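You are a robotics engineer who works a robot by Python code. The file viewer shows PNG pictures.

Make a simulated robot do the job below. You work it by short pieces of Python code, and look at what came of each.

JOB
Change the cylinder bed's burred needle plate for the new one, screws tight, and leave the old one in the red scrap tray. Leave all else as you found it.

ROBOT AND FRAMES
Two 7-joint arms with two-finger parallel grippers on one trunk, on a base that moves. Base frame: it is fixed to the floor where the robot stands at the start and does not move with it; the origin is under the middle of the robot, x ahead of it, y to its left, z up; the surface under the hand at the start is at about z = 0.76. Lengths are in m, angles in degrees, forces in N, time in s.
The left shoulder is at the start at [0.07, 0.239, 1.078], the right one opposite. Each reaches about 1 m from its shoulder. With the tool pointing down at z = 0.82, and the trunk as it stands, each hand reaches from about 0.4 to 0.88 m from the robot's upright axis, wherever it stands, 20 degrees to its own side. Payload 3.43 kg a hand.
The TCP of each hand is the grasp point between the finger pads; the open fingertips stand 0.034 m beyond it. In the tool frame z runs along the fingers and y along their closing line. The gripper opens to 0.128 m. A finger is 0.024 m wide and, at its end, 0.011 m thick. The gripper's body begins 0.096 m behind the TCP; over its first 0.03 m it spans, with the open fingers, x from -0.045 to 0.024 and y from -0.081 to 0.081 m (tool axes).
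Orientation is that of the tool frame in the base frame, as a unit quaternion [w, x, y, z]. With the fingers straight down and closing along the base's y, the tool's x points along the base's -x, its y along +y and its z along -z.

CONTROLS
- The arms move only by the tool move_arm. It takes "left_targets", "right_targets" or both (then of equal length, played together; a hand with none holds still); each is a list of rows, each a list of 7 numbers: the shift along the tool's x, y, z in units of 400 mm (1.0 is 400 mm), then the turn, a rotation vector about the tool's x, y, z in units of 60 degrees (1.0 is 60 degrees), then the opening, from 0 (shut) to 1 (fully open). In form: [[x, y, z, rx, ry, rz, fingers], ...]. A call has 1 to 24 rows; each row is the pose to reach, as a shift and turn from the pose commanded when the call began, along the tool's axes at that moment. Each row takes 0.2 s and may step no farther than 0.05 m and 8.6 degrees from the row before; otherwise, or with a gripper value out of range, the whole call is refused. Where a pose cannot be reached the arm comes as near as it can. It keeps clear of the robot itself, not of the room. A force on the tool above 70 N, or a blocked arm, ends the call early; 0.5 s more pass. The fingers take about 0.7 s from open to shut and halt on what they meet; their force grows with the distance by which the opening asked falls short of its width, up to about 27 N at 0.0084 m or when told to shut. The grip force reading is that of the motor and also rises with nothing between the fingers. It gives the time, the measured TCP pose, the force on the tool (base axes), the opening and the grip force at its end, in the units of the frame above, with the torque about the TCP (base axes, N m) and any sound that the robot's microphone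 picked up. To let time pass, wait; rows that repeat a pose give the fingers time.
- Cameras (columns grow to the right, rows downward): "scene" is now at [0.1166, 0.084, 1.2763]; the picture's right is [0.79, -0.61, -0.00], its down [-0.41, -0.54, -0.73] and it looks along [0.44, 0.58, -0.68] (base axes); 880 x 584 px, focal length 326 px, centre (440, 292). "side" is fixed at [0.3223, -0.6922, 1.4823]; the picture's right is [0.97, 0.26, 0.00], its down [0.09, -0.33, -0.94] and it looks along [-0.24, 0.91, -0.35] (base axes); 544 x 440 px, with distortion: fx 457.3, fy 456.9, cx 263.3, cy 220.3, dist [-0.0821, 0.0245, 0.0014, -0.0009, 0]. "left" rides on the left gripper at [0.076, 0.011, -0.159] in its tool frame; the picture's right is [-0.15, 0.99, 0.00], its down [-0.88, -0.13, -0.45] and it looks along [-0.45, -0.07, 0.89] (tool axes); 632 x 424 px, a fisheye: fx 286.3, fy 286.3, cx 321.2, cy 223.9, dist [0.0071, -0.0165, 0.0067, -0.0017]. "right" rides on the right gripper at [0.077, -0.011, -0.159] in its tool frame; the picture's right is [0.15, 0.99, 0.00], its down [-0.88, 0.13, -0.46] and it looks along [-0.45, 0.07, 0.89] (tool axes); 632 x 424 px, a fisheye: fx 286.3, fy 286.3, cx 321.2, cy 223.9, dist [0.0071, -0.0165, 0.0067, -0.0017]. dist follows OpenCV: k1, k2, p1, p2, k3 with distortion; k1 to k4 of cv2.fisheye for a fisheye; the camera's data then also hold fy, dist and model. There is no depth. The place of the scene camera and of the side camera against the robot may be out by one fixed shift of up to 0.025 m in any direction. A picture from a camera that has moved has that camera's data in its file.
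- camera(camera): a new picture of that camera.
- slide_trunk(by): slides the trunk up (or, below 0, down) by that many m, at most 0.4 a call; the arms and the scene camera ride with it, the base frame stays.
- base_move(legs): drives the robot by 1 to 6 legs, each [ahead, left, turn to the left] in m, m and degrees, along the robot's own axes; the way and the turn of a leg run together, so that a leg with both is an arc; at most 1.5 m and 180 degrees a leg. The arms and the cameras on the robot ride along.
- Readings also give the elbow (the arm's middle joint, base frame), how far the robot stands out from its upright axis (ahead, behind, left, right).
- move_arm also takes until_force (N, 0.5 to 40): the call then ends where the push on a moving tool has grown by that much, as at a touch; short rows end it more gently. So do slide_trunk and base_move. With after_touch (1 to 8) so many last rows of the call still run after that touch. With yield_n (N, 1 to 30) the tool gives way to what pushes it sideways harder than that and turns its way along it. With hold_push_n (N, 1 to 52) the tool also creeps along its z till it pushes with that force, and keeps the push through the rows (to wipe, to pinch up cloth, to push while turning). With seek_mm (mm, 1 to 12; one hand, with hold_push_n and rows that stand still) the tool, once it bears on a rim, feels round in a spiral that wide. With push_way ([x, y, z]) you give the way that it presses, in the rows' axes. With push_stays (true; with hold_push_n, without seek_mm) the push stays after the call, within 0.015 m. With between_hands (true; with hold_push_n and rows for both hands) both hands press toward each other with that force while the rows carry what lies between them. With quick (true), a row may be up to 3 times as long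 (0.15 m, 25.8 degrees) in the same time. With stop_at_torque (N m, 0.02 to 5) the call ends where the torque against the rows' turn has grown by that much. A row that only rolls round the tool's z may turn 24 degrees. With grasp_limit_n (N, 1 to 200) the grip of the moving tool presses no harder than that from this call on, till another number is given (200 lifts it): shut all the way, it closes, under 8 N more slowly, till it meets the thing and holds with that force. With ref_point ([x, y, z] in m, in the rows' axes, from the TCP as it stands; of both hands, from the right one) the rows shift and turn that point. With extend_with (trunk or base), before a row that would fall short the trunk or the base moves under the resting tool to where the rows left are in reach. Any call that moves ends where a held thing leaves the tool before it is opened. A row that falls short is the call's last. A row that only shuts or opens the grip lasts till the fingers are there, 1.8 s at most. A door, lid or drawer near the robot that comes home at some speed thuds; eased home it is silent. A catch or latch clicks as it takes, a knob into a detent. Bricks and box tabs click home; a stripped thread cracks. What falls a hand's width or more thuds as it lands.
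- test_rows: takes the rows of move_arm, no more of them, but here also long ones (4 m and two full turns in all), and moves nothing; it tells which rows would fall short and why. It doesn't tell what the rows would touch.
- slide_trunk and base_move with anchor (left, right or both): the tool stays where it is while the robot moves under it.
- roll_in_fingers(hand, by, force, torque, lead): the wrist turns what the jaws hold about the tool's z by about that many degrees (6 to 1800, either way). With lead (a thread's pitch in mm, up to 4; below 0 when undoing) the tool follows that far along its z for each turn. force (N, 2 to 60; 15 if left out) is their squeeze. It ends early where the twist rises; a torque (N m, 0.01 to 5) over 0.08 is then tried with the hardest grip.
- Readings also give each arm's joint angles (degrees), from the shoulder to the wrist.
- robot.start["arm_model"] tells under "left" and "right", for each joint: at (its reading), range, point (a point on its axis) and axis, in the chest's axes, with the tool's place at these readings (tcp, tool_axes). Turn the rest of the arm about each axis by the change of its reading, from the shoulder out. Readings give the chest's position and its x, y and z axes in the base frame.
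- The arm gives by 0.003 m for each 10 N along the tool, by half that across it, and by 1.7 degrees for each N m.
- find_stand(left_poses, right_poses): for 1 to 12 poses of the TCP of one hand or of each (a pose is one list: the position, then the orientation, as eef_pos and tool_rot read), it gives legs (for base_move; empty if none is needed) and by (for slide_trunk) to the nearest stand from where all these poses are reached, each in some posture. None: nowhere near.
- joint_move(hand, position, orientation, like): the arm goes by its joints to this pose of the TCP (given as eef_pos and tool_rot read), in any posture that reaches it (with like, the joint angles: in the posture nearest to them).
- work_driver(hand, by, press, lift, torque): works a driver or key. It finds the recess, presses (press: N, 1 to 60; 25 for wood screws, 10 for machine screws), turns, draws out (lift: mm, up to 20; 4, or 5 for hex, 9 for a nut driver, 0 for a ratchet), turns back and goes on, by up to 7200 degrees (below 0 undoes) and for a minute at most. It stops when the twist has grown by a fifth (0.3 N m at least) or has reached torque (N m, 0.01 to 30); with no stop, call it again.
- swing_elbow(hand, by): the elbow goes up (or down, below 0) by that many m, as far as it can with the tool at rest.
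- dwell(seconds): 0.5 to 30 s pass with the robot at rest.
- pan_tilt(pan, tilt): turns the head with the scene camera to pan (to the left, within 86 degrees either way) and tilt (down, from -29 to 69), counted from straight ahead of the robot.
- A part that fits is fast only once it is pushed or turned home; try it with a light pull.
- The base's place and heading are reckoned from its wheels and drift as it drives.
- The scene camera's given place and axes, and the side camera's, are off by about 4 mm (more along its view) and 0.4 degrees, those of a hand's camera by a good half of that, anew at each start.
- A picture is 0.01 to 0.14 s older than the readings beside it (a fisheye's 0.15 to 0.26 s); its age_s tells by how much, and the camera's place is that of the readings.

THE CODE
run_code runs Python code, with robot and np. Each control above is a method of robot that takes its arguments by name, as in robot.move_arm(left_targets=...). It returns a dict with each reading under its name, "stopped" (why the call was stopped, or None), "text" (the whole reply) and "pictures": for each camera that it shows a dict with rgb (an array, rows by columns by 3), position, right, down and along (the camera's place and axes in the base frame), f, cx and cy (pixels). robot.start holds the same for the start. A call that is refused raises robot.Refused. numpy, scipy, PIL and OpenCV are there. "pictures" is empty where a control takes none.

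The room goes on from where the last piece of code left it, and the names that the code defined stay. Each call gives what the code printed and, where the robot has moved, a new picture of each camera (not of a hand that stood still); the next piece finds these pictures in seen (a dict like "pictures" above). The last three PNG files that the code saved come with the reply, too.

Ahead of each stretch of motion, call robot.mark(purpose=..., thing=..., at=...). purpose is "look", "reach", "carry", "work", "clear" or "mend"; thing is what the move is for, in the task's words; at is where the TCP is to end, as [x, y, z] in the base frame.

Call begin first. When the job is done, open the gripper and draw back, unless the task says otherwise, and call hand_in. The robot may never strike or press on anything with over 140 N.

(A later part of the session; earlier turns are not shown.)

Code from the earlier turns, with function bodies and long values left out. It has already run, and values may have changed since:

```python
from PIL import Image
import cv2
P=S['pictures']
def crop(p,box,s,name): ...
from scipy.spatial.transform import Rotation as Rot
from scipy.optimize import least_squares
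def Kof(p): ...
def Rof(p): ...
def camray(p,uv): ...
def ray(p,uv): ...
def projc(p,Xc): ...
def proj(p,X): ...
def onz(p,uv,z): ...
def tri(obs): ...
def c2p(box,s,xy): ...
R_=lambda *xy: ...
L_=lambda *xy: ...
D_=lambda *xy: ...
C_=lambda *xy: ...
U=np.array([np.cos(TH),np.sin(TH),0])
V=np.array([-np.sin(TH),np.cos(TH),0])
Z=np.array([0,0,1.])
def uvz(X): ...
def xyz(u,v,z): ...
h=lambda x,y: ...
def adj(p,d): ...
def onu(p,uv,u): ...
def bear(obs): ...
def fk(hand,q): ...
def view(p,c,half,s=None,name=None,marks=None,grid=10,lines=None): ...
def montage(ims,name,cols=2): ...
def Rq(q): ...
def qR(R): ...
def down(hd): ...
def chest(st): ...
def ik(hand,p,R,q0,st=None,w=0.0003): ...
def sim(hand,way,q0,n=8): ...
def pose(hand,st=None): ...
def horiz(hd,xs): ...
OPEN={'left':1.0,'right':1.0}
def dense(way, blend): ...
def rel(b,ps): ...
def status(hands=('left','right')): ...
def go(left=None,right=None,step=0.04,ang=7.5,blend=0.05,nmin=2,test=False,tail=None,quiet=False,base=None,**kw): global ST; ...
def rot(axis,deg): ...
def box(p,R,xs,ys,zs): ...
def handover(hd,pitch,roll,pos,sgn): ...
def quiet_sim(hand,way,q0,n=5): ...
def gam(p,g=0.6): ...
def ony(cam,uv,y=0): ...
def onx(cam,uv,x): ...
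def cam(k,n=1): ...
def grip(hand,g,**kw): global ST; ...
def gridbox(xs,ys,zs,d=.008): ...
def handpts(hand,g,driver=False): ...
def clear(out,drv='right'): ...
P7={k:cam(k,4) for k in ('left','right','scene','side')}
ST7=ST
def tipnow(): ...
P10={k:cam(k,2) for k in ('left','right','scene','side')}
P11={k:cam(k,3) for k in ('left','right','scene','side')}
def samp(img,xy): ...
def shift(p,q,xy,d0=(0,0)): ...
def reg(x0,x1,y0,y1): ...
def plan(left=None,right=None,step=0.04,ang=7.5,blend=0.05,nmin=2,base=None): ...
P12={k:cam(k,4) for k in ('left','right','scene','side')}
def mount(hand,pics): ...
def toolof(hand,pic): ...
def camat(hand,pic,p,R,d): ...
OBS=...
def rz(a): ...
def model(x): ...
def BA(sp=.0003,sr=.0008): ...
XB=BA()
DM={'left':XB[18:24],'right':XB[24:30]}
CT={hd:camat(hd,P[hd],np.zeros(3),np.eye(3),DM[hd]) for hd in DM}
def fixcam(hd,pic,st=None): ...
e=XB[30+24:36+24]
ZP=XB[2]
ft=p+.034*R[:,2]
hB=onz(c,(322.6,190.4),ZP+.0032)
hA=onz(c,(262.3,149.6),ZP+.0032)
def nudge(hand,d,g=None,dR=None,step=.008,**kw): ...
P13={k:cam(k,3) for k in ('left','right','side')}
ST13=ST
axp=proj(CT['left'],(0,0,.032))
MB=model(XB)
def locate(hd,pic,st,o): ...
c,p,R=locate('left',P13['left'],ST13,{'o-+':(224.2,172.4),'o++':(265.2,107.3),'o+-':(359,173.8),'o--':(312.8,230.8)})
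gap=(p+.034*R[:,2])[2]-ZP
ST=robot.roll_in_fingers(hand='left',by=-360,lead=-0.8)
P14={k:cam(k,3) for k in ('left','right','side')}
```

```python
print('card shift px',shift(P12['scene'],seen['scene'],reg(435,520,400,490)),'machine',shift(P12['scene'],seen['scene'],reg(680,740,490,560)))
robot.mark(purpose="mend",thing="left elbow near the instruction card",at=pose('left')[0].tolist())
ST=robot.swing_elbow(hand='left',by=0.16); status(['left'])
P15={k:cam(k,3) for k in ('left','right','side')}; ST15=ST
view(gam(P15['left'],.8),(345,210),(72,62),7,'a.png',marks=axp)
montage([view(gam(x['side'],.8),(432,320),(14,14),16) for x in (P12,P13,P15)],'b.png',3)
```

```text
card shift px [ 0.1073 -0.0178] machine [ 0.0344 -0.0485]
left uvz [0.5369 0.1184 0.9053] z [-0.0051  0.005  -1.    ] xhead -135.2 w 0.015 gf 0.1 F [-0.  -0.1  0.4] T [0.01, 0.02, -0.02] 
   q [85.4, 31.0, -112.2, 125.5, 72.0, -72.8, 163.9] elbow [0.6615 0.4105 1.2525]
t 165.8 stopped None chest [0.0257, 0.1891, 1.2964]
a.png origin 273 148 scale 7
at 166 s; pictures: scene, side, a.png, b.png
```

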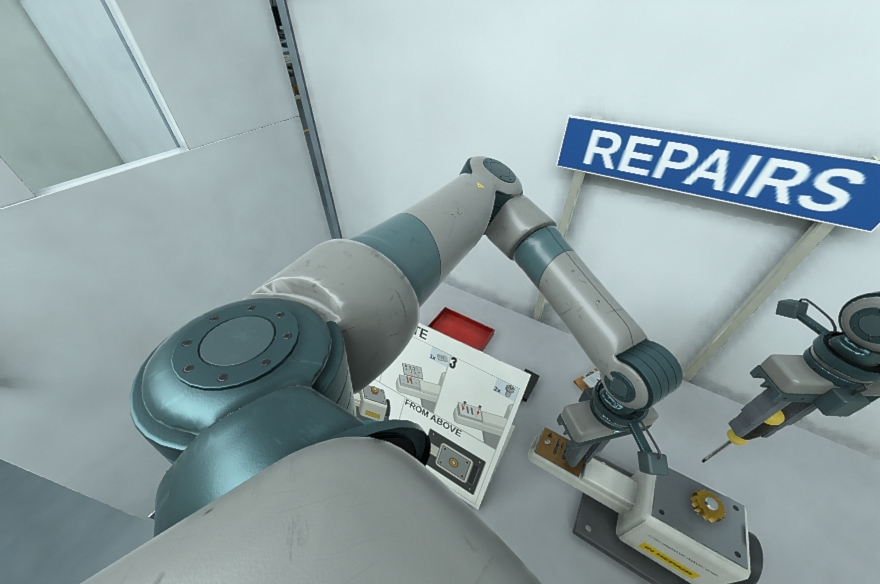

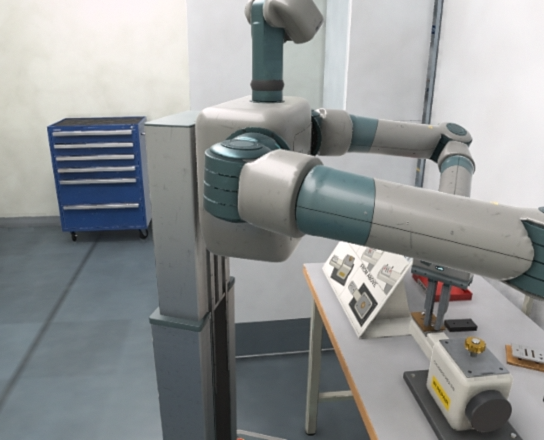

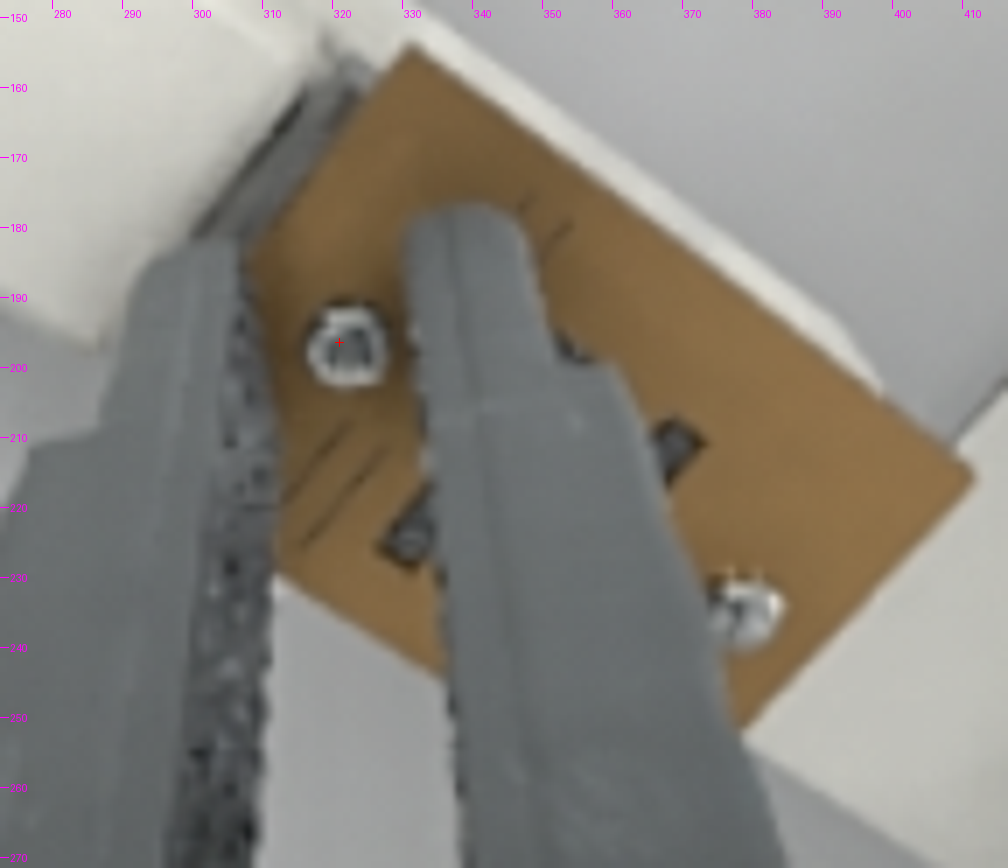

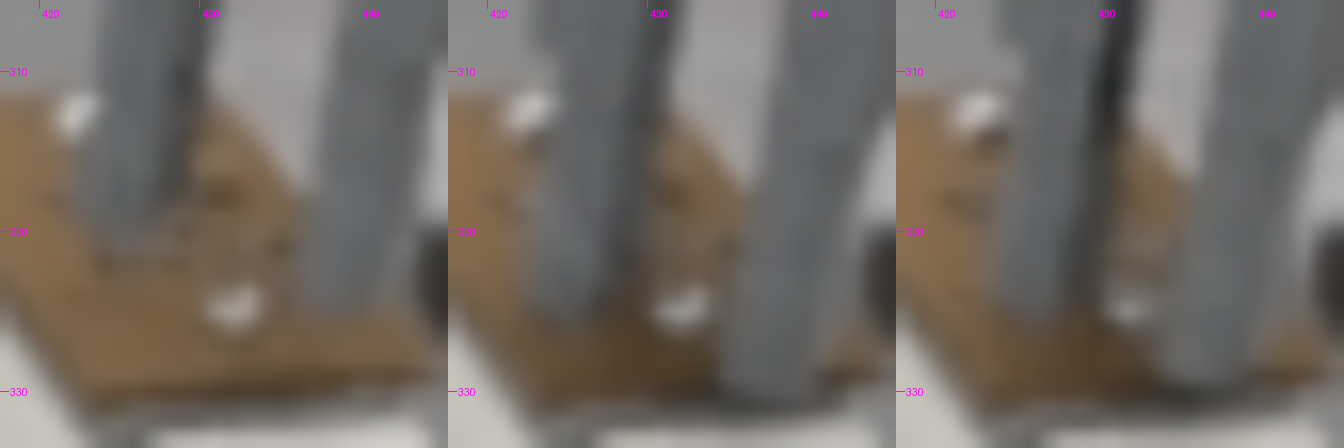

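```python
GO,GS=0.125,0.015
def heading(hand='left'): R=pose(hand)[1]; return np.degrees(np.arctan2(R[:,0]@V,R[:,0]@U))%360
def ramp(a,b):
    n=int(np.ceil(abs(b-a)/23.5)); return list(np.linspace(a,b,n+1)[1:])
def row(up,ccw,g,dxy=(0,0)): return [dxy[0]/.4,dxy[1]/.4,-up/.4,0,0,-ccw/60,g]
def undo_stroke(back,turn,held,up0,pull):
    # held: fingers are shut at the call's start; up0: height change before rolling back
    global ST
    rows=[]
    if held: rows+=[row(up0,0,GS),row(up0,0,GO)]
    elif up0: rows+=[row(up0,0,GO)]
    if back: rows+=[row(up0,a,GO) for a in ramp(0,-back)]+[row(up0,-back,GO)]
    rows+=[row(up0,-back,GS)]+[row(up0,a,GS) for a in ramp(-back,turn-back)]
    if pull: rows+=[row(up0+pull,turn-back,GS)]*4
    ST=robot.move_arm(left_targets=rows); OPEN['left']=GS
    print('tcp',uvz(ST['left_eef_pos']),'hd %.0f'%heading(),'w',ST['left_width'],'gf',ST['left_grip_force'],'F',uvz(ST['left_force']).round(1),'T',ST['left_wrist_torque'],'elb z',ST['left_elbow'][2],ST['stopped'],'t',ST['time'],[l for l in ST['text'].splitlines() if 'mean' in l or 'sound' in l or 'hear' in l])
robot.mark(purpose="work",thing="needle plate screw",at=(hB+.036*Z).tolist())
TB=389+360; ims=[]
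undo_stroke(220,164,False,0,.0018); TB+=164; ims.append(view(gam(cam('left'),.8),(321,196),24,10,marks=axp))
undo_stroke(164,164,True,-.0018+.00036,.0018); TB+=164; ims.append(view(gam(cam('left'),.8),(321,196),24,10,marks=axp))
montage(ims,'a.png'); print(ST['text'])
```

```text
tcp [0.5387 0.1198 0.9052] hd 169 w 0.0078 gf 26.6 F [ 1.2 -1.2 -3. ] T [-0.09, -0.04, 0.04] elb z 1.2364 None t 171.1 ['left_mean force: [0.74, -1.06, -2.51]', 'right_mean force: [-0.21, -0.01, -0.85]']
tcp [0.5365 0.1184 0.9052] hd 169 w 0.008 gf 26.7 F [-3.7  1.3 -3.8] T [-0.05, 0.12, -0.06] elb z 1.2342 None t 176.4 ['left_mean force: [-3.01, -1.21, -3.04]', 'right_mean force: [-0.09, 0.21, -0.91]']
time: 176.4
left_eef_pos: [0.4584, 0.3028, 0.9052]
left_tool_rot: [-0.005, -0.088, 0.996, 0.002]
left_force: [-3.9, -0.1, -3.8]
left_mean force: [-3.01, -1.21, -3.04]
left_wrist_torque: [-0.05, 0.12, -0.06]
left_width: 0.008
left_grip_force: 26.7
left_joint angles: [81.9, 32.2, -107.7, 125.5, 71.6, -76.6, 106.7]
left_elbow: [0.4631, 0.6297, 1.2342]
right_eef_pos: [0.6803, 0.1537, 0.989]
right_tool_rot: [0.0, 0.903, 0.43, -0.005]
right_force: [0.1, 0.8, -1.2]
right_mean force: [-0.09, 0.21, -0.91]
right_wrist_torque: [0.0, 0.01, 0.01]
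right_width: 0.0294
right_grip_force: 26.7
right_joint angles: [85.9, 15.8, -94.1, 81.2, -93.1, 84.5, 14.5]
right_elbow: [0.5077, -0.1397, 1.2635]
left joints allow a turn about the tool's z of: [290.0, -70.0]
trunk travel left (down, up): [-0.777, 0.163]
robot x, y, heading: [0.0184, 0.187, -0.2]
stands out: [0.728, 0.299, 0.518, 0.397]
chest position: [0.0254, 0.189, 1.2962]
chest axes: [[1.0, -0.001, -0.0045], [0.001, 1.0, -0.0004], [0.0045, 0.0004, 1.0]]
head pan, tilt: [52.6, 42.6]
at 176 s; pictures: scene, left, side, a.png
```

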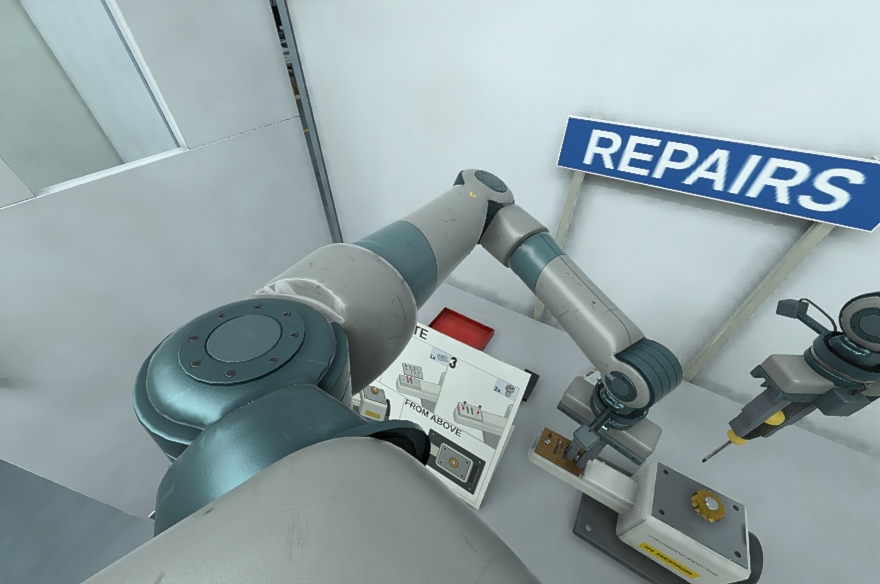

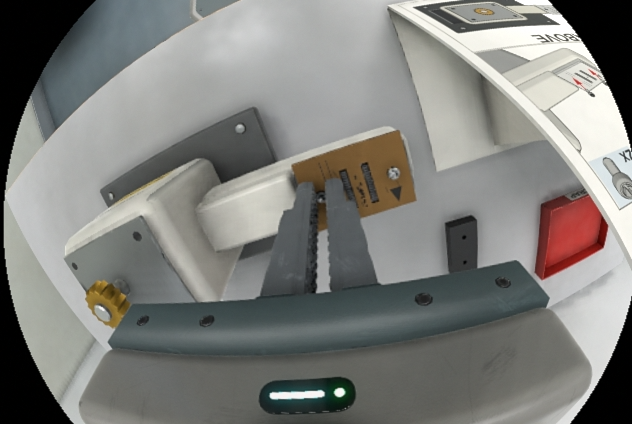

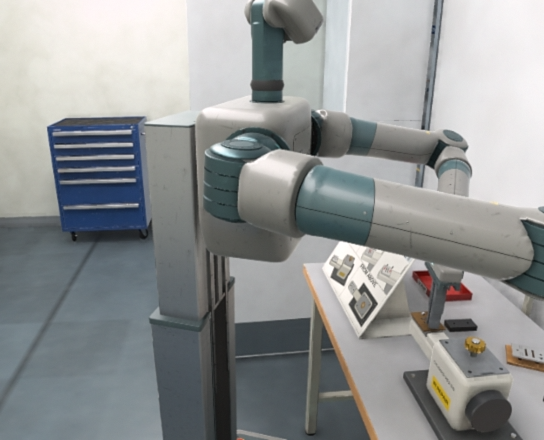

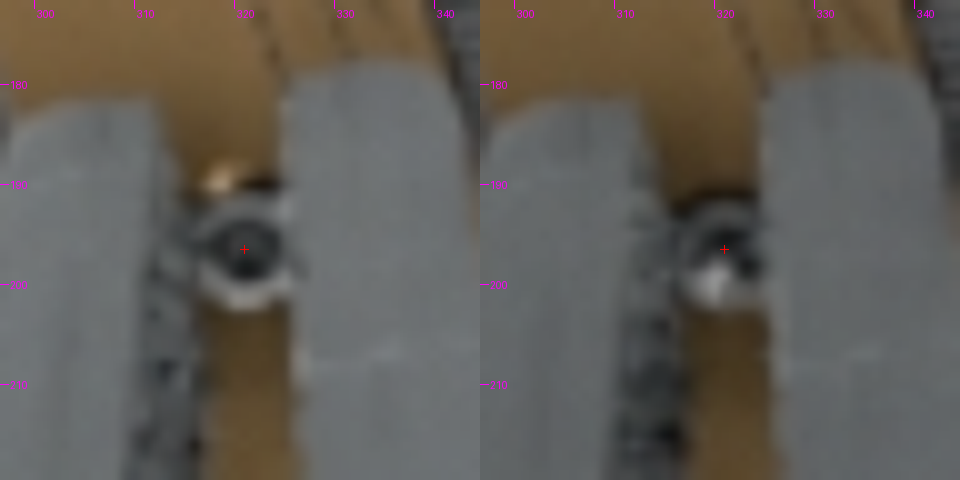

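```python
ims=[]
for i in range(6):
    undo_stroke(164,164,True,-.0018+.00033,.0018); TB+=164; Q=cam('left'); ims.append(view(gam(Q,.8),(321,196),20,10,marks=axp))
    print('   cam z',toolof('left',Q)[0][2].round(4),TB)
    if ST['stopped'] or ST['left_mean force'][2]>-1.3 or ST['left_width']<.006 or ST['left_elbow'][2]<1.17 or np.linalg.norm(ST['left_mean force'])>12: break
montage(ims,'a.png',3)
```

```text
tcp [0.5374 0.1194 0.907 ] hd 169 w 0.0078 gf 26.7 F [-0.3  1.9 -3.3] T [0.02, 0.06, -0.02] elb z 1.2354 None t 181.7 ['left_mean force: [-1.53, 0.7, -2.24]', 'right_mean force: [-0.1, -0.1, -1.08]']
   cam z 0.908 1241
tcp [0.5379 0.1194 0.9073] hd 169 w 0.0077 gf 27.1 F [ 2.  -0.3 -4.5] T [0.04, -0.11, -0.03] elb z 1.2354 None t 187.0 ['left_mean force: [1.78, 1.11, -2.03]', 'right_mean force: [-0.05, -0.22, -0.72]']
   cam z 0.9065 1405
tcp [0.538  0.1191 0.9075] hd 169 w 0.0074 gf 27.1 F [ 1.  -2.   0.7] T [-0.03, -0.03, -0.01] elb z 1.2382 None t 192.3 ['left_mean force: [1.57, -0.97, 0.39]', 'right_mean force: [0.27, -0.26, -0.66]']
   cam z 0.9068 1569
at 192 s; pictures: scene, side, a.png
```

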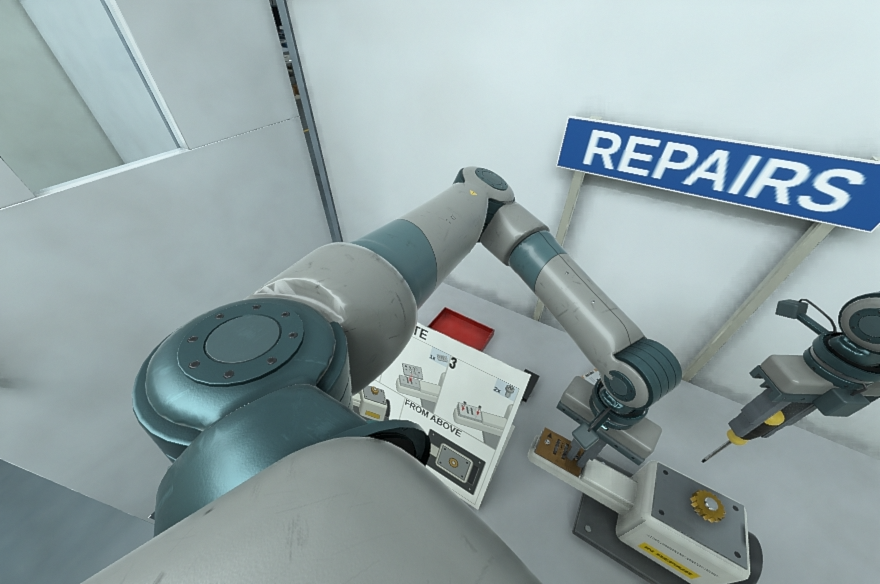

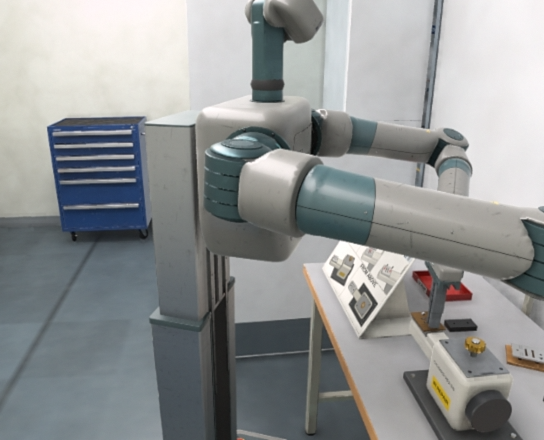

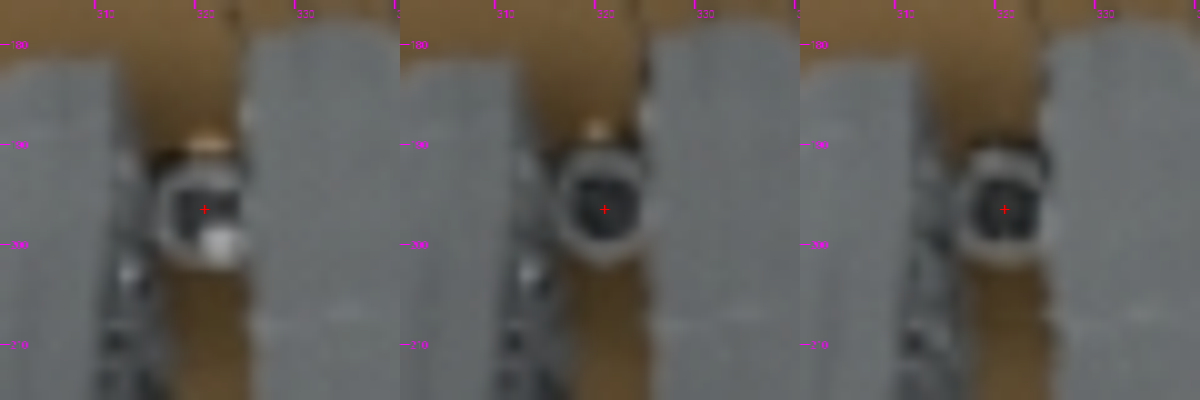

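```python
def rows_(rows,**kw):
    global ST
    ST=robot.move_arm(left_targets=rows,**kw); OPEN['left']=rows[-1][6]
    print('tcp',uvz(ST['left_eef_pos']),'hd %.0f'%heading(),'w',ST['left_width'],'gf',ST['left_grip_force'],'F',uvz(ST.get('left_mean force',ST['left_force'])).round(1),'T',ST['left_wrist_torque'],'elb z',ST['left_elbow'][2],ST['stopped'],'t',ST['time'],[l for l in ST['text'].splitlines() if not l.startswith(('time','left','right','trunk','robot x','stands','chest','head'))])
rows_([row(.002,0,GS)]*4)
Q=cam('left'); view(gam(Q,.8),(321,196),30,10,'a.png',marks=axp); print(toolof('left',Q)[0][2])
```

```text
tcp [0.538  0.1191 0.9075] hd 169 w 0.0074 gf 26.6 F [ 0.7 -1.9 -5.5] T [-0.04, -0.03, 0.03] elb z 1.2382 None t 193.2 []
a.png origin 291 166 scale 10
0.9073900766185536
at 193 s; pictures: scene, side, a.png
```

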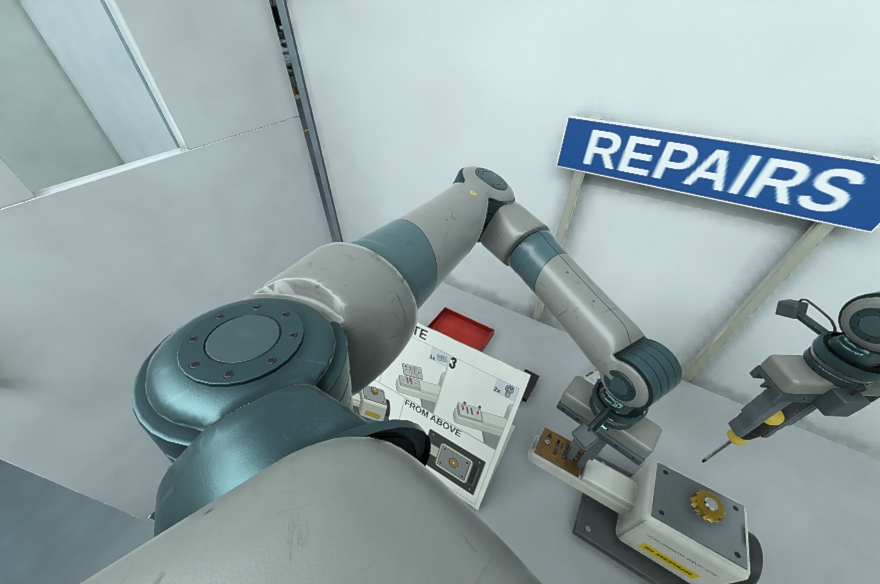

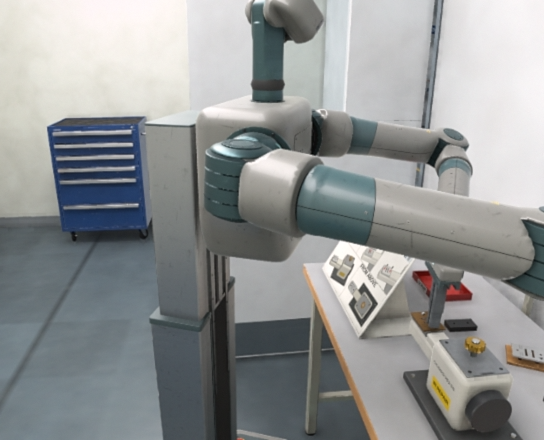

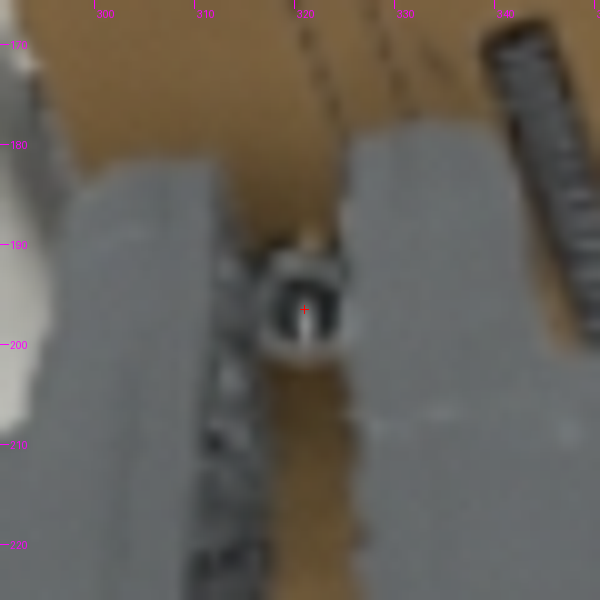

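```python
ims=[]; up=.0038
for i in range(8):
    undo_stroke(164,164,True,-up+.00036,.003); up=.003; TB+=164; Q=cam('left'); ims.append(view(gam(Q,.8),(321,196),20,10,marks=axp))
    print('   cam z',toolof('left',Q)[0][2].round(4),TB)
    if ST['stopped'] or ST['left_mean force'][2]>-1.5 or ST['left_width']<.006 or ST['left_elbow'][2]<1.17 or np.linalg.norm(ST['left_mean force'])>15: break
montage(ims,'a.png',4)
```

```text
tcp [0.5375 0.1188 0.9095] hd 169 w 0.008 gf 26.6 F [-2.   1.8 -0.6] T [0.06, 0.06, 0.03] elb z 1.24 None t 198.5 ['left_mean force: [-1.73, 0.98, -0.22]', 'right_mean force: [0.47, 0.26, -0.87]']
   cam z 0.9086 1733
at 199 s; pictures: scene, side, a.png
```

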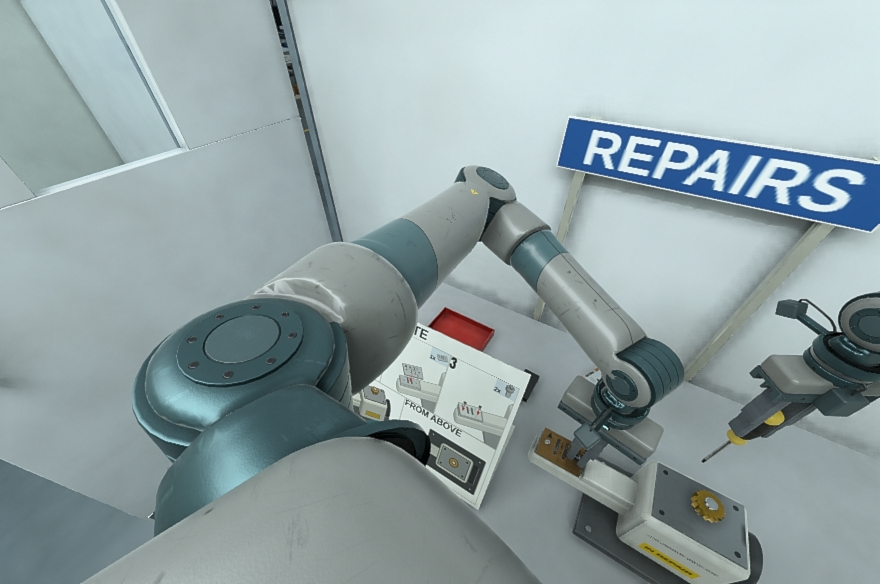

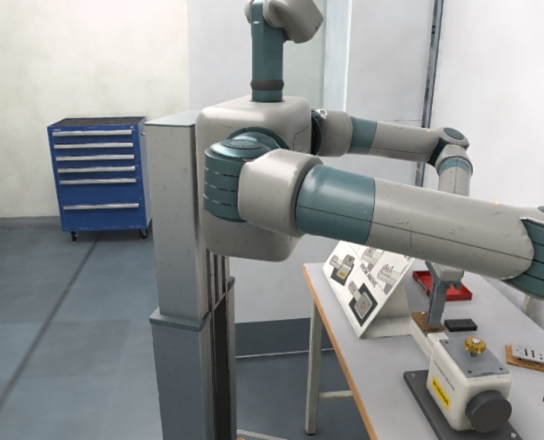

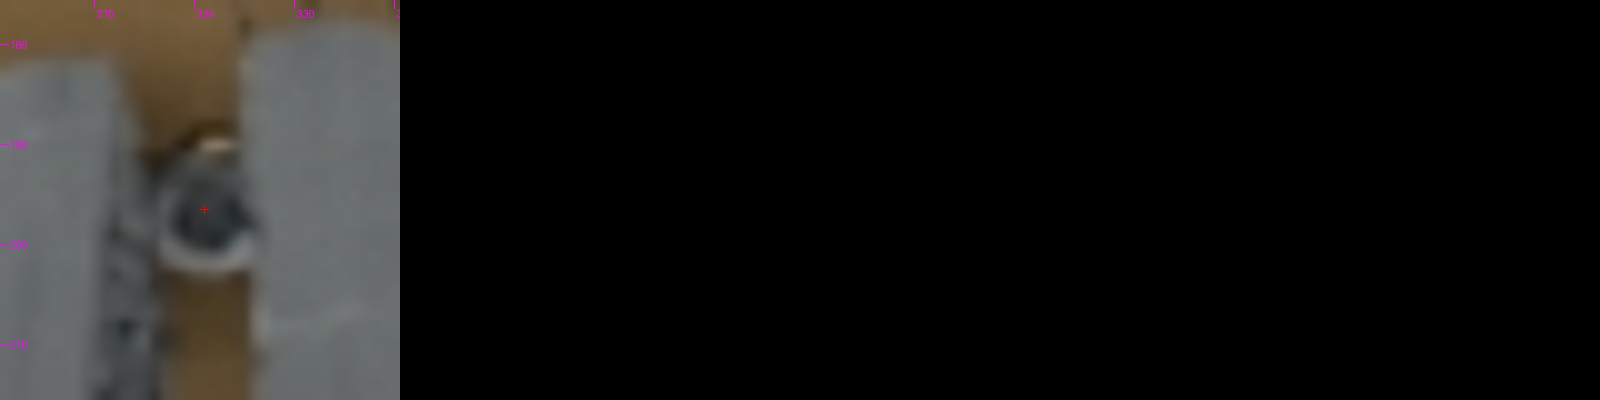

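```python
rows_([row(.0015*i,0,GS) for i in (1,2,3,4,6,8,10)],until_force=4)
P16={k:cam(k,3) for k in ('left','right','side','scene')}; ST16=ST
view(gam(P16['left'],.7),(321,192),30,14,'a.png',marks=axp)
montage([view(gam(P16['right'],.8),(100,160),(25,25),10),view(gam(P16['side'],.8),(432,320),(16,16),16),view(gam(P16['scene'],.8),(578,452),(20,20),12)],'b.png',3)
```

```text
tcp [0.5362 0.1199 0.9251] hd 169 w 0.008 gf 26.7 F [0.1 0.4 0.5] T [0.0, -0.01, 0.0] elb z 1.252 None t 200.5 []
a.png origin 291 162 scale 14
at 201 s; pictures: scene, left, side, a.png, b.png
```

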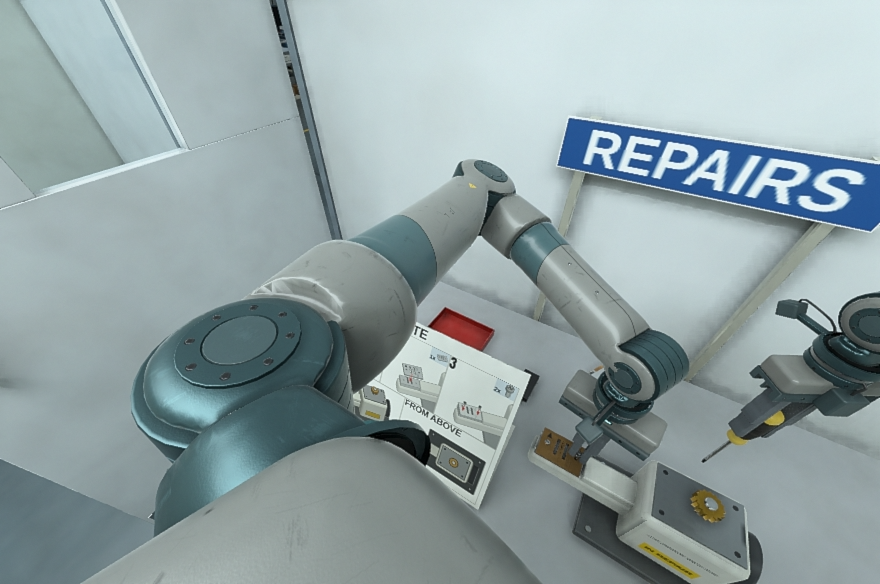

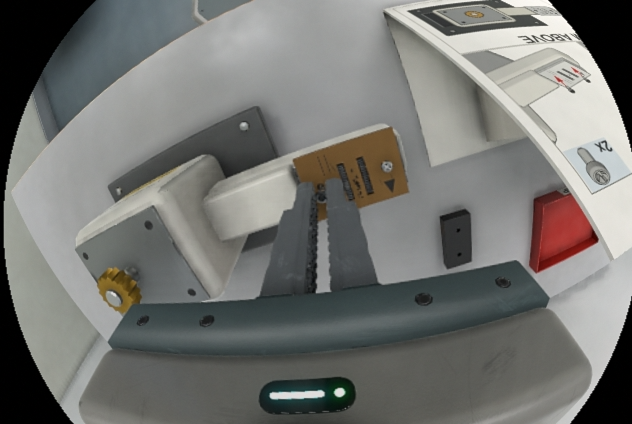

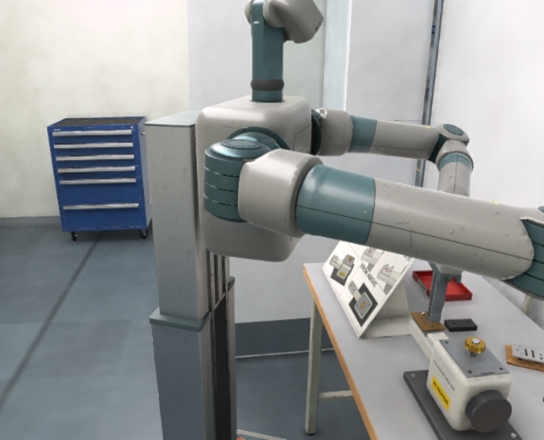

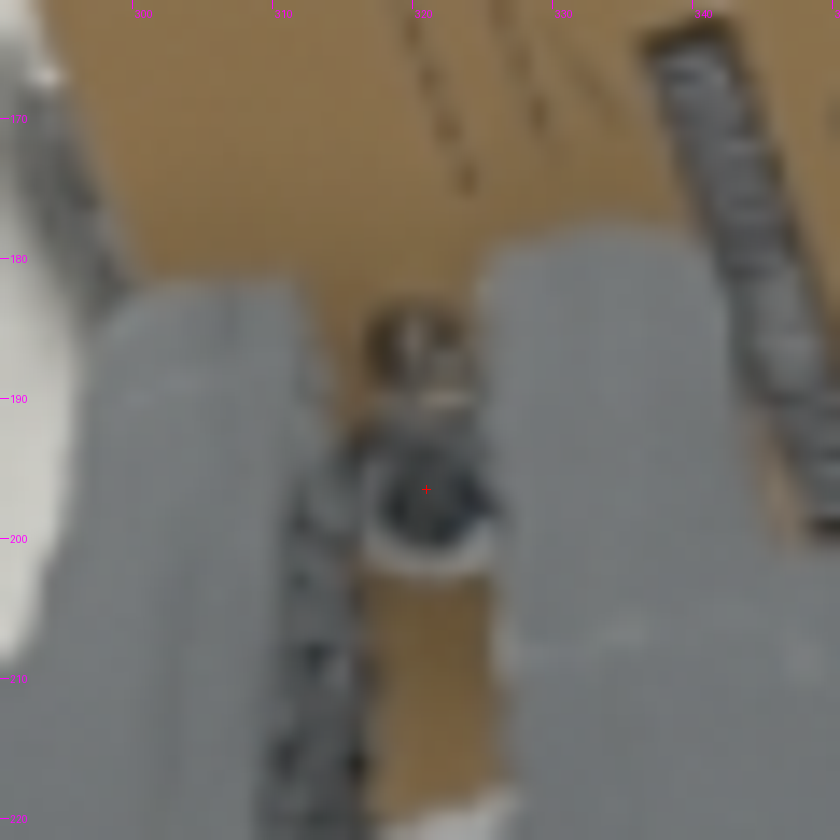

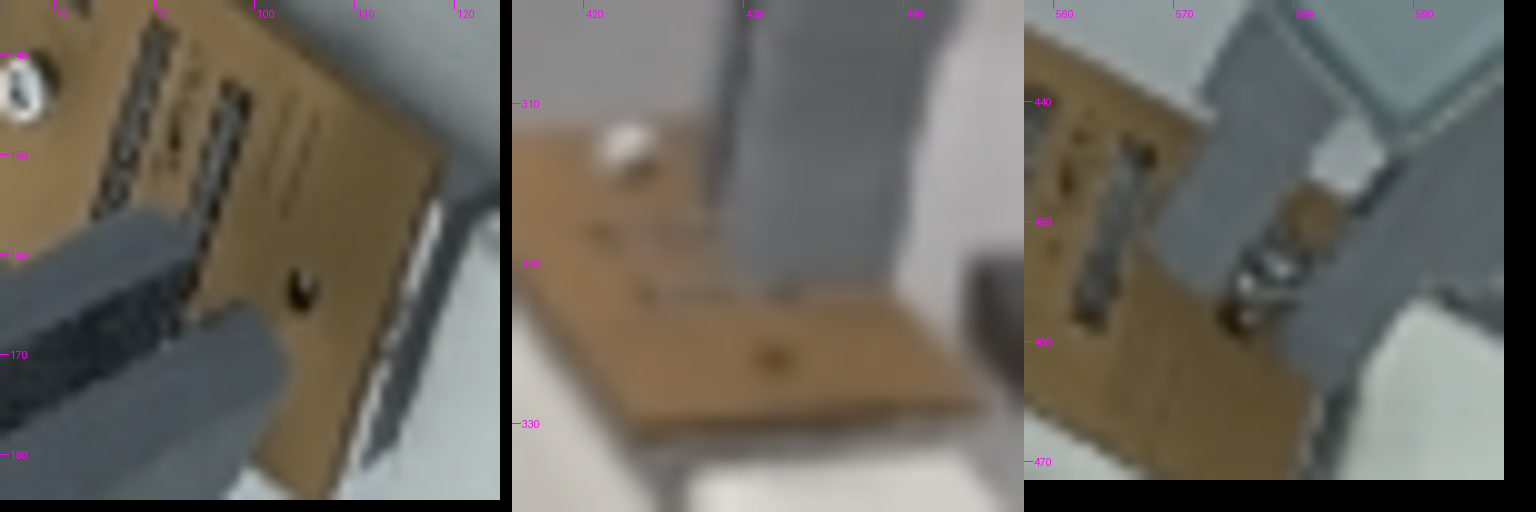

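```python
p,R=pose('left'); H2=MB['h2']; H1=MB['h1']
Lw=[(p+xyz(.03,0,.02),down(160),GS),(xyz(.68,.19,.915),down(120),GS),(H2+(.034+.013)*Z,down(100),GS)]
out=go(left=Lw,test=True,blend=.05,step=.035); res=clear(out)
if min(res['left-card'])>.03 and min(res['hands'])>.05:
    robot.mark(purpose="carry",thing="needle plate screw",at=(H2+.035*Z).tolist())
    _=go(left=Lw,blend=.05,step=.035)
    P17={k:cam(k,4) for k in ('left','right','side')}; ST17=ST
    view(gam(P17['left'],.5),(300,192),(65,40),9,'a.png',marks=axp)
    montage([view(gam(P17['right'],.6),(140,22),(25,22),10),view(gam(P17['side'],.6),(465,318),(16,16),16)],'b.png',2)
```

```text
12 rows; every row is in reach
{'left-card': (0.05, 1), 'left-machine': (0.091, 0), 'left-sign': (0.15, 11), 'hands': (0.126, 1)} hands [0.13  0.126 0.129 0.132 0.138 0.146 0.159 0.178 0.195 0.211 0.224 0.231]
left uvz [0.7203 0.2566 0.8226] z [ 0.0074  0.0036 -1.    ] xhead 100.3 w 0.008 gf 27.5 F [-0.9  1.3 -0.1] T [-0.01, -0.03, 0.02] 
   q [81.7, 47.1, -116.3, 100.2, 76.3, -59.6, -0.4] elbow [0.629  0.5301 1.2404]
t 203.5 stopped None chest [0.024, 0.1888, 1.2976]
>> left joints allow a turn about the tool's z of: [170.0, -180.0]
a.png origin 235 152 scale 9
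at 203 s; pictures: scene, left, side, a.png, b.png
```

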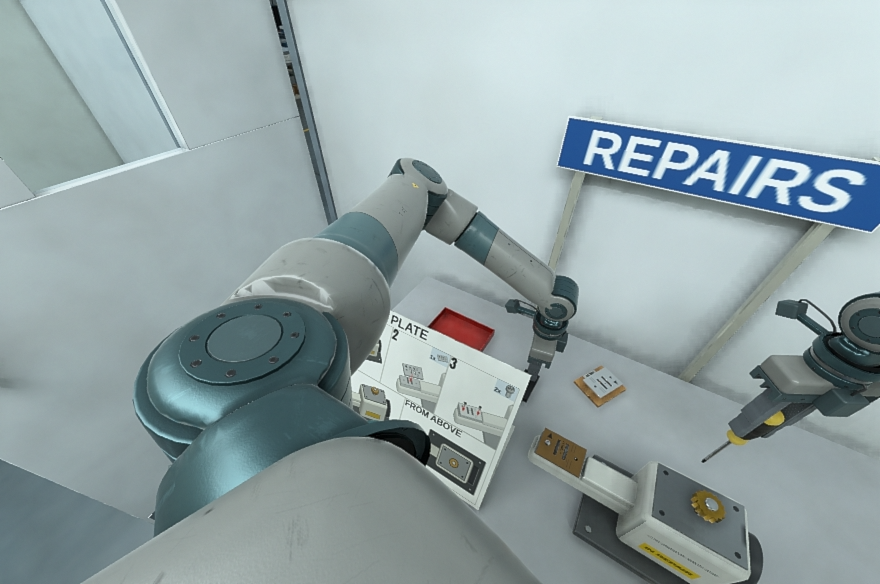

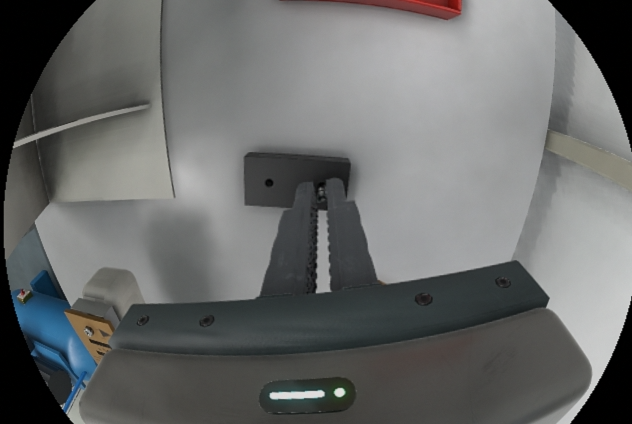

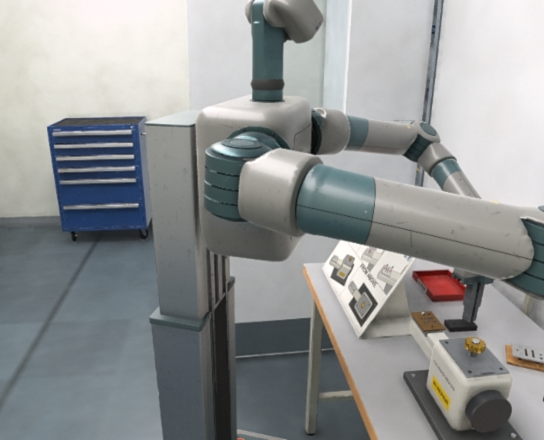

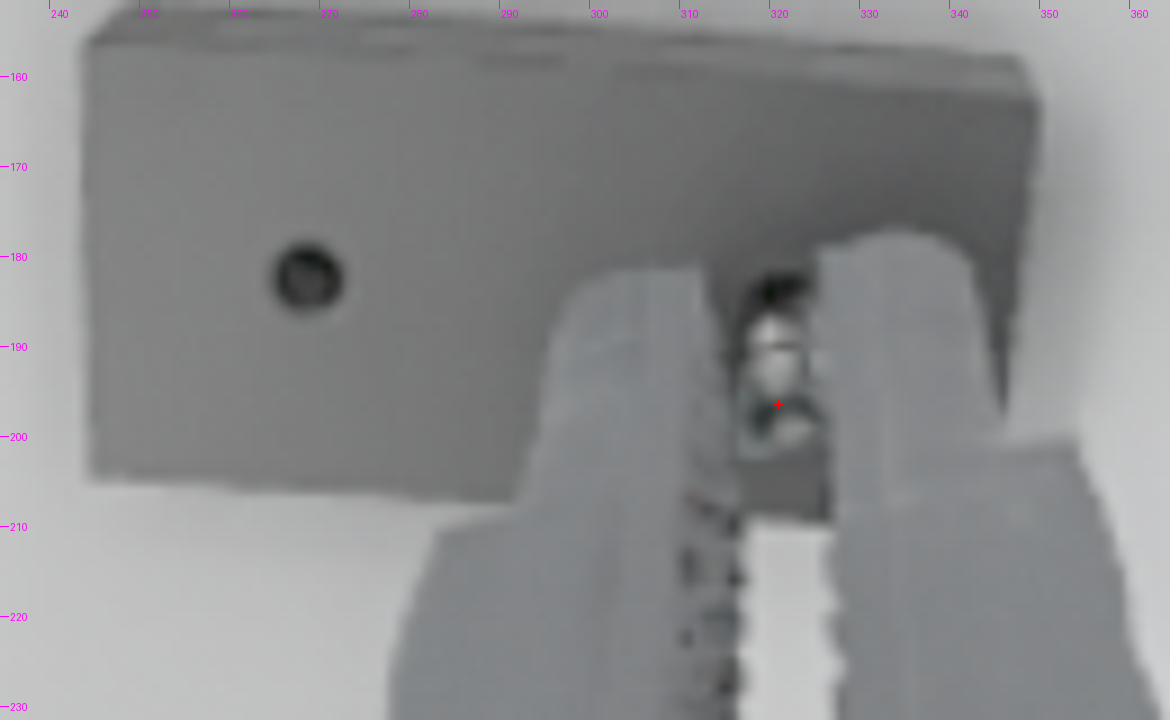

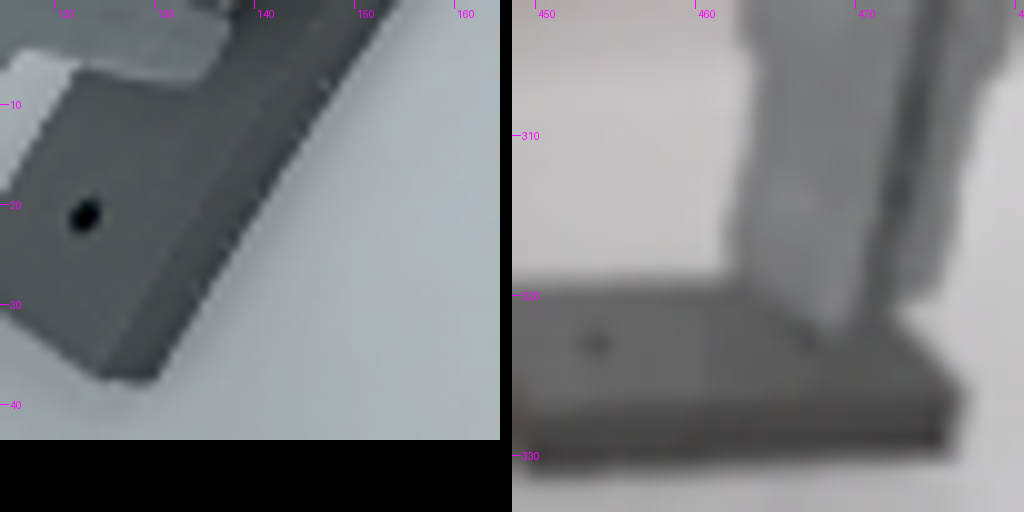

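```python
def rect_img(c,origin,ex,ey,w,hh,res):
    xs,ys=np.meshgrid(np.arange(0,w,res),np.arange(0,hh,res)); X=origin+xs.reshape(-1,1)*ex+ys.reshape(-1,1)*ey
    uv=proj(c,X).reshape(*xs.shape,2).astype(np.float32); return Image.fromarray(cv2.remap(c['rgb'],uv[...,0],uv[...,1],cv2.INTER_CUBIC))
ey=xyz(-.149,0,-.265); ey/=np.linalg.norm(ey)
montage([rect_img(fixcam(hd,Pp[hd])[0],xyz(.549,.32,1.025),-V,ey,.09,.11,.00018) for hd,Pp in (('left',P16),('right',P10),('right',P11))],'a.png',3)
Q=cam('left',8)
montage([view(gam(x,.6),(321,193),14,20,marks=axp) for x in (P16['left'],Q)],'b.png')
def model(x):
    W,L,D=x[8:11]; M={}
    for nm,c in (('o',x[0:4]),('n',x[4:8])):
        for k,l in {'--':(-W/2,-L/2),'-+':(-W/2,L/2),'++':(W/2,L/2),'+-':(W/2,-L/2),'A':(0,D/2),'B':(0,-D/2)}.items(): M[nm+k]=xyz(*(c[:3]+rz(c[3])@[*l,0]))
    a=M['h1']=xyz(x[11],x[12],x[15]); b=M['h2']=xyz(x[13],x[14],x[15]); n=np.cross(Z,b-a)*.452
    for k,(s,t) in {'--':(-1,-1),'-+':(-1,1),'++':(1,1),'+-':(1,-1)}.items(): M['b'+k]=(a+b)/2+s*(b-a)+t*n
    return M
c=fixcam('left',P7['left'],ST7)[0]; X=onz(c,[(303.4,54.5),(307.5,93.6),(387.8,46.9),(391,88.5),(325.3,71.8),(367.6,68.4)],.776); print(uvz(X))
OBS[0][2].update({'b-+':(303.4,54.5),'b--':(307.5,93.6),'b++':(387.8,46.9)})
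OBS[1][2].update({'b++':(460.9,69.5),'b+-':(456,91.2)})
OBS+=[('left',P17['left'],{'b-+':(243.3,156.2),'b--':(244.2,204.9),'b++':(350.2,162.6),'h1':(268.8,182.3),'h2':(321.3,185.4)}),
('left',P13['left'],{'o-+':(224.2,172.4),'o++':(265.2,107.3),'o+-':(359,173.8),'o--':(312.8,230.8)}),
('left',P15['left'],{'o--':(331.2,153.7),'o-+':(412.2,215.7)})]
OBS[5][2].update({'h1':(123.1,21.1)})
XB=BA(.0005,.001); MB=model(XB)
```

```text
[[0.6628 0.281  0.776 ]
 [0.661  0.2416 0.776 ]
 [0.7419 0.278  0.776 ]
 [0.7405 0.2386 0.776 ]
 [0.6815 0.2605 0.776 ]
 [0.7212 0.2591 0.776 ]]
rms 1.1915415127696722 6.4445939386096525
old [ 0.5372  0.146   0.8684 -0.0002] +- [0.0002 0.0002 0.0005 0.0017]
new [ 0.8015  0.0993  0.7833 -2.0896] +- [0.0004 0.0004 0.0007 0.0028]
WLD [0.0558 0.0798 0.0538] +- [0.0001 0.0002 0.0004]
holes [0.6812 0.2602 0.7217 0.259  0.7743] +- [0.0003 0.0003 0.0003 0.0003 0.0007]
finger [0.0114 0.0007] +- [0.0001 0.0001]
mL [-0.0021 -0.0012  0.0025 -0.0036 -0.0015 -0.0022] +- [0.0004 0.0004 0.0005 0.0015 0.0018 0.0013]
mR [-0.0005  0.0001 -0.0004 -0.0008  0.0011  0.0002] +- [0.0004 0.0004 0.0005 0.0012 0.0014 0.0012]
[[ 0.0009 -0.001  -0.0007 -0.0005 -0.0001 -0.0002]
 [-0.0008 -0.0005  0.0003 -0.0005  0.0004  0.0002]
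 [-0.0006  0.0009 -0.0002  0.0009  0.0004 -0.001 ]
 [-0.0002  0.0003  0.0003  0.0006  0.0001  0.0001]
 [ 0.0003  0.0002  0.0002  0.0002  0.0008  0.0006]
 [ 0.     -0.0003  0.0001  0.0001 -0.0003 -0.0001]
 [-0.0007 -0.0001  0.0004  0.0004  0.0003 -0.    ]
 [ 0.      0.0006 -0.0002  0.0003 -0.0001  0.0005]
 [ 0.0011  0.     -0.0001 -0.0001 -0.0002  0.0001]]
at 203 s; pictures: a.png, b.png
```

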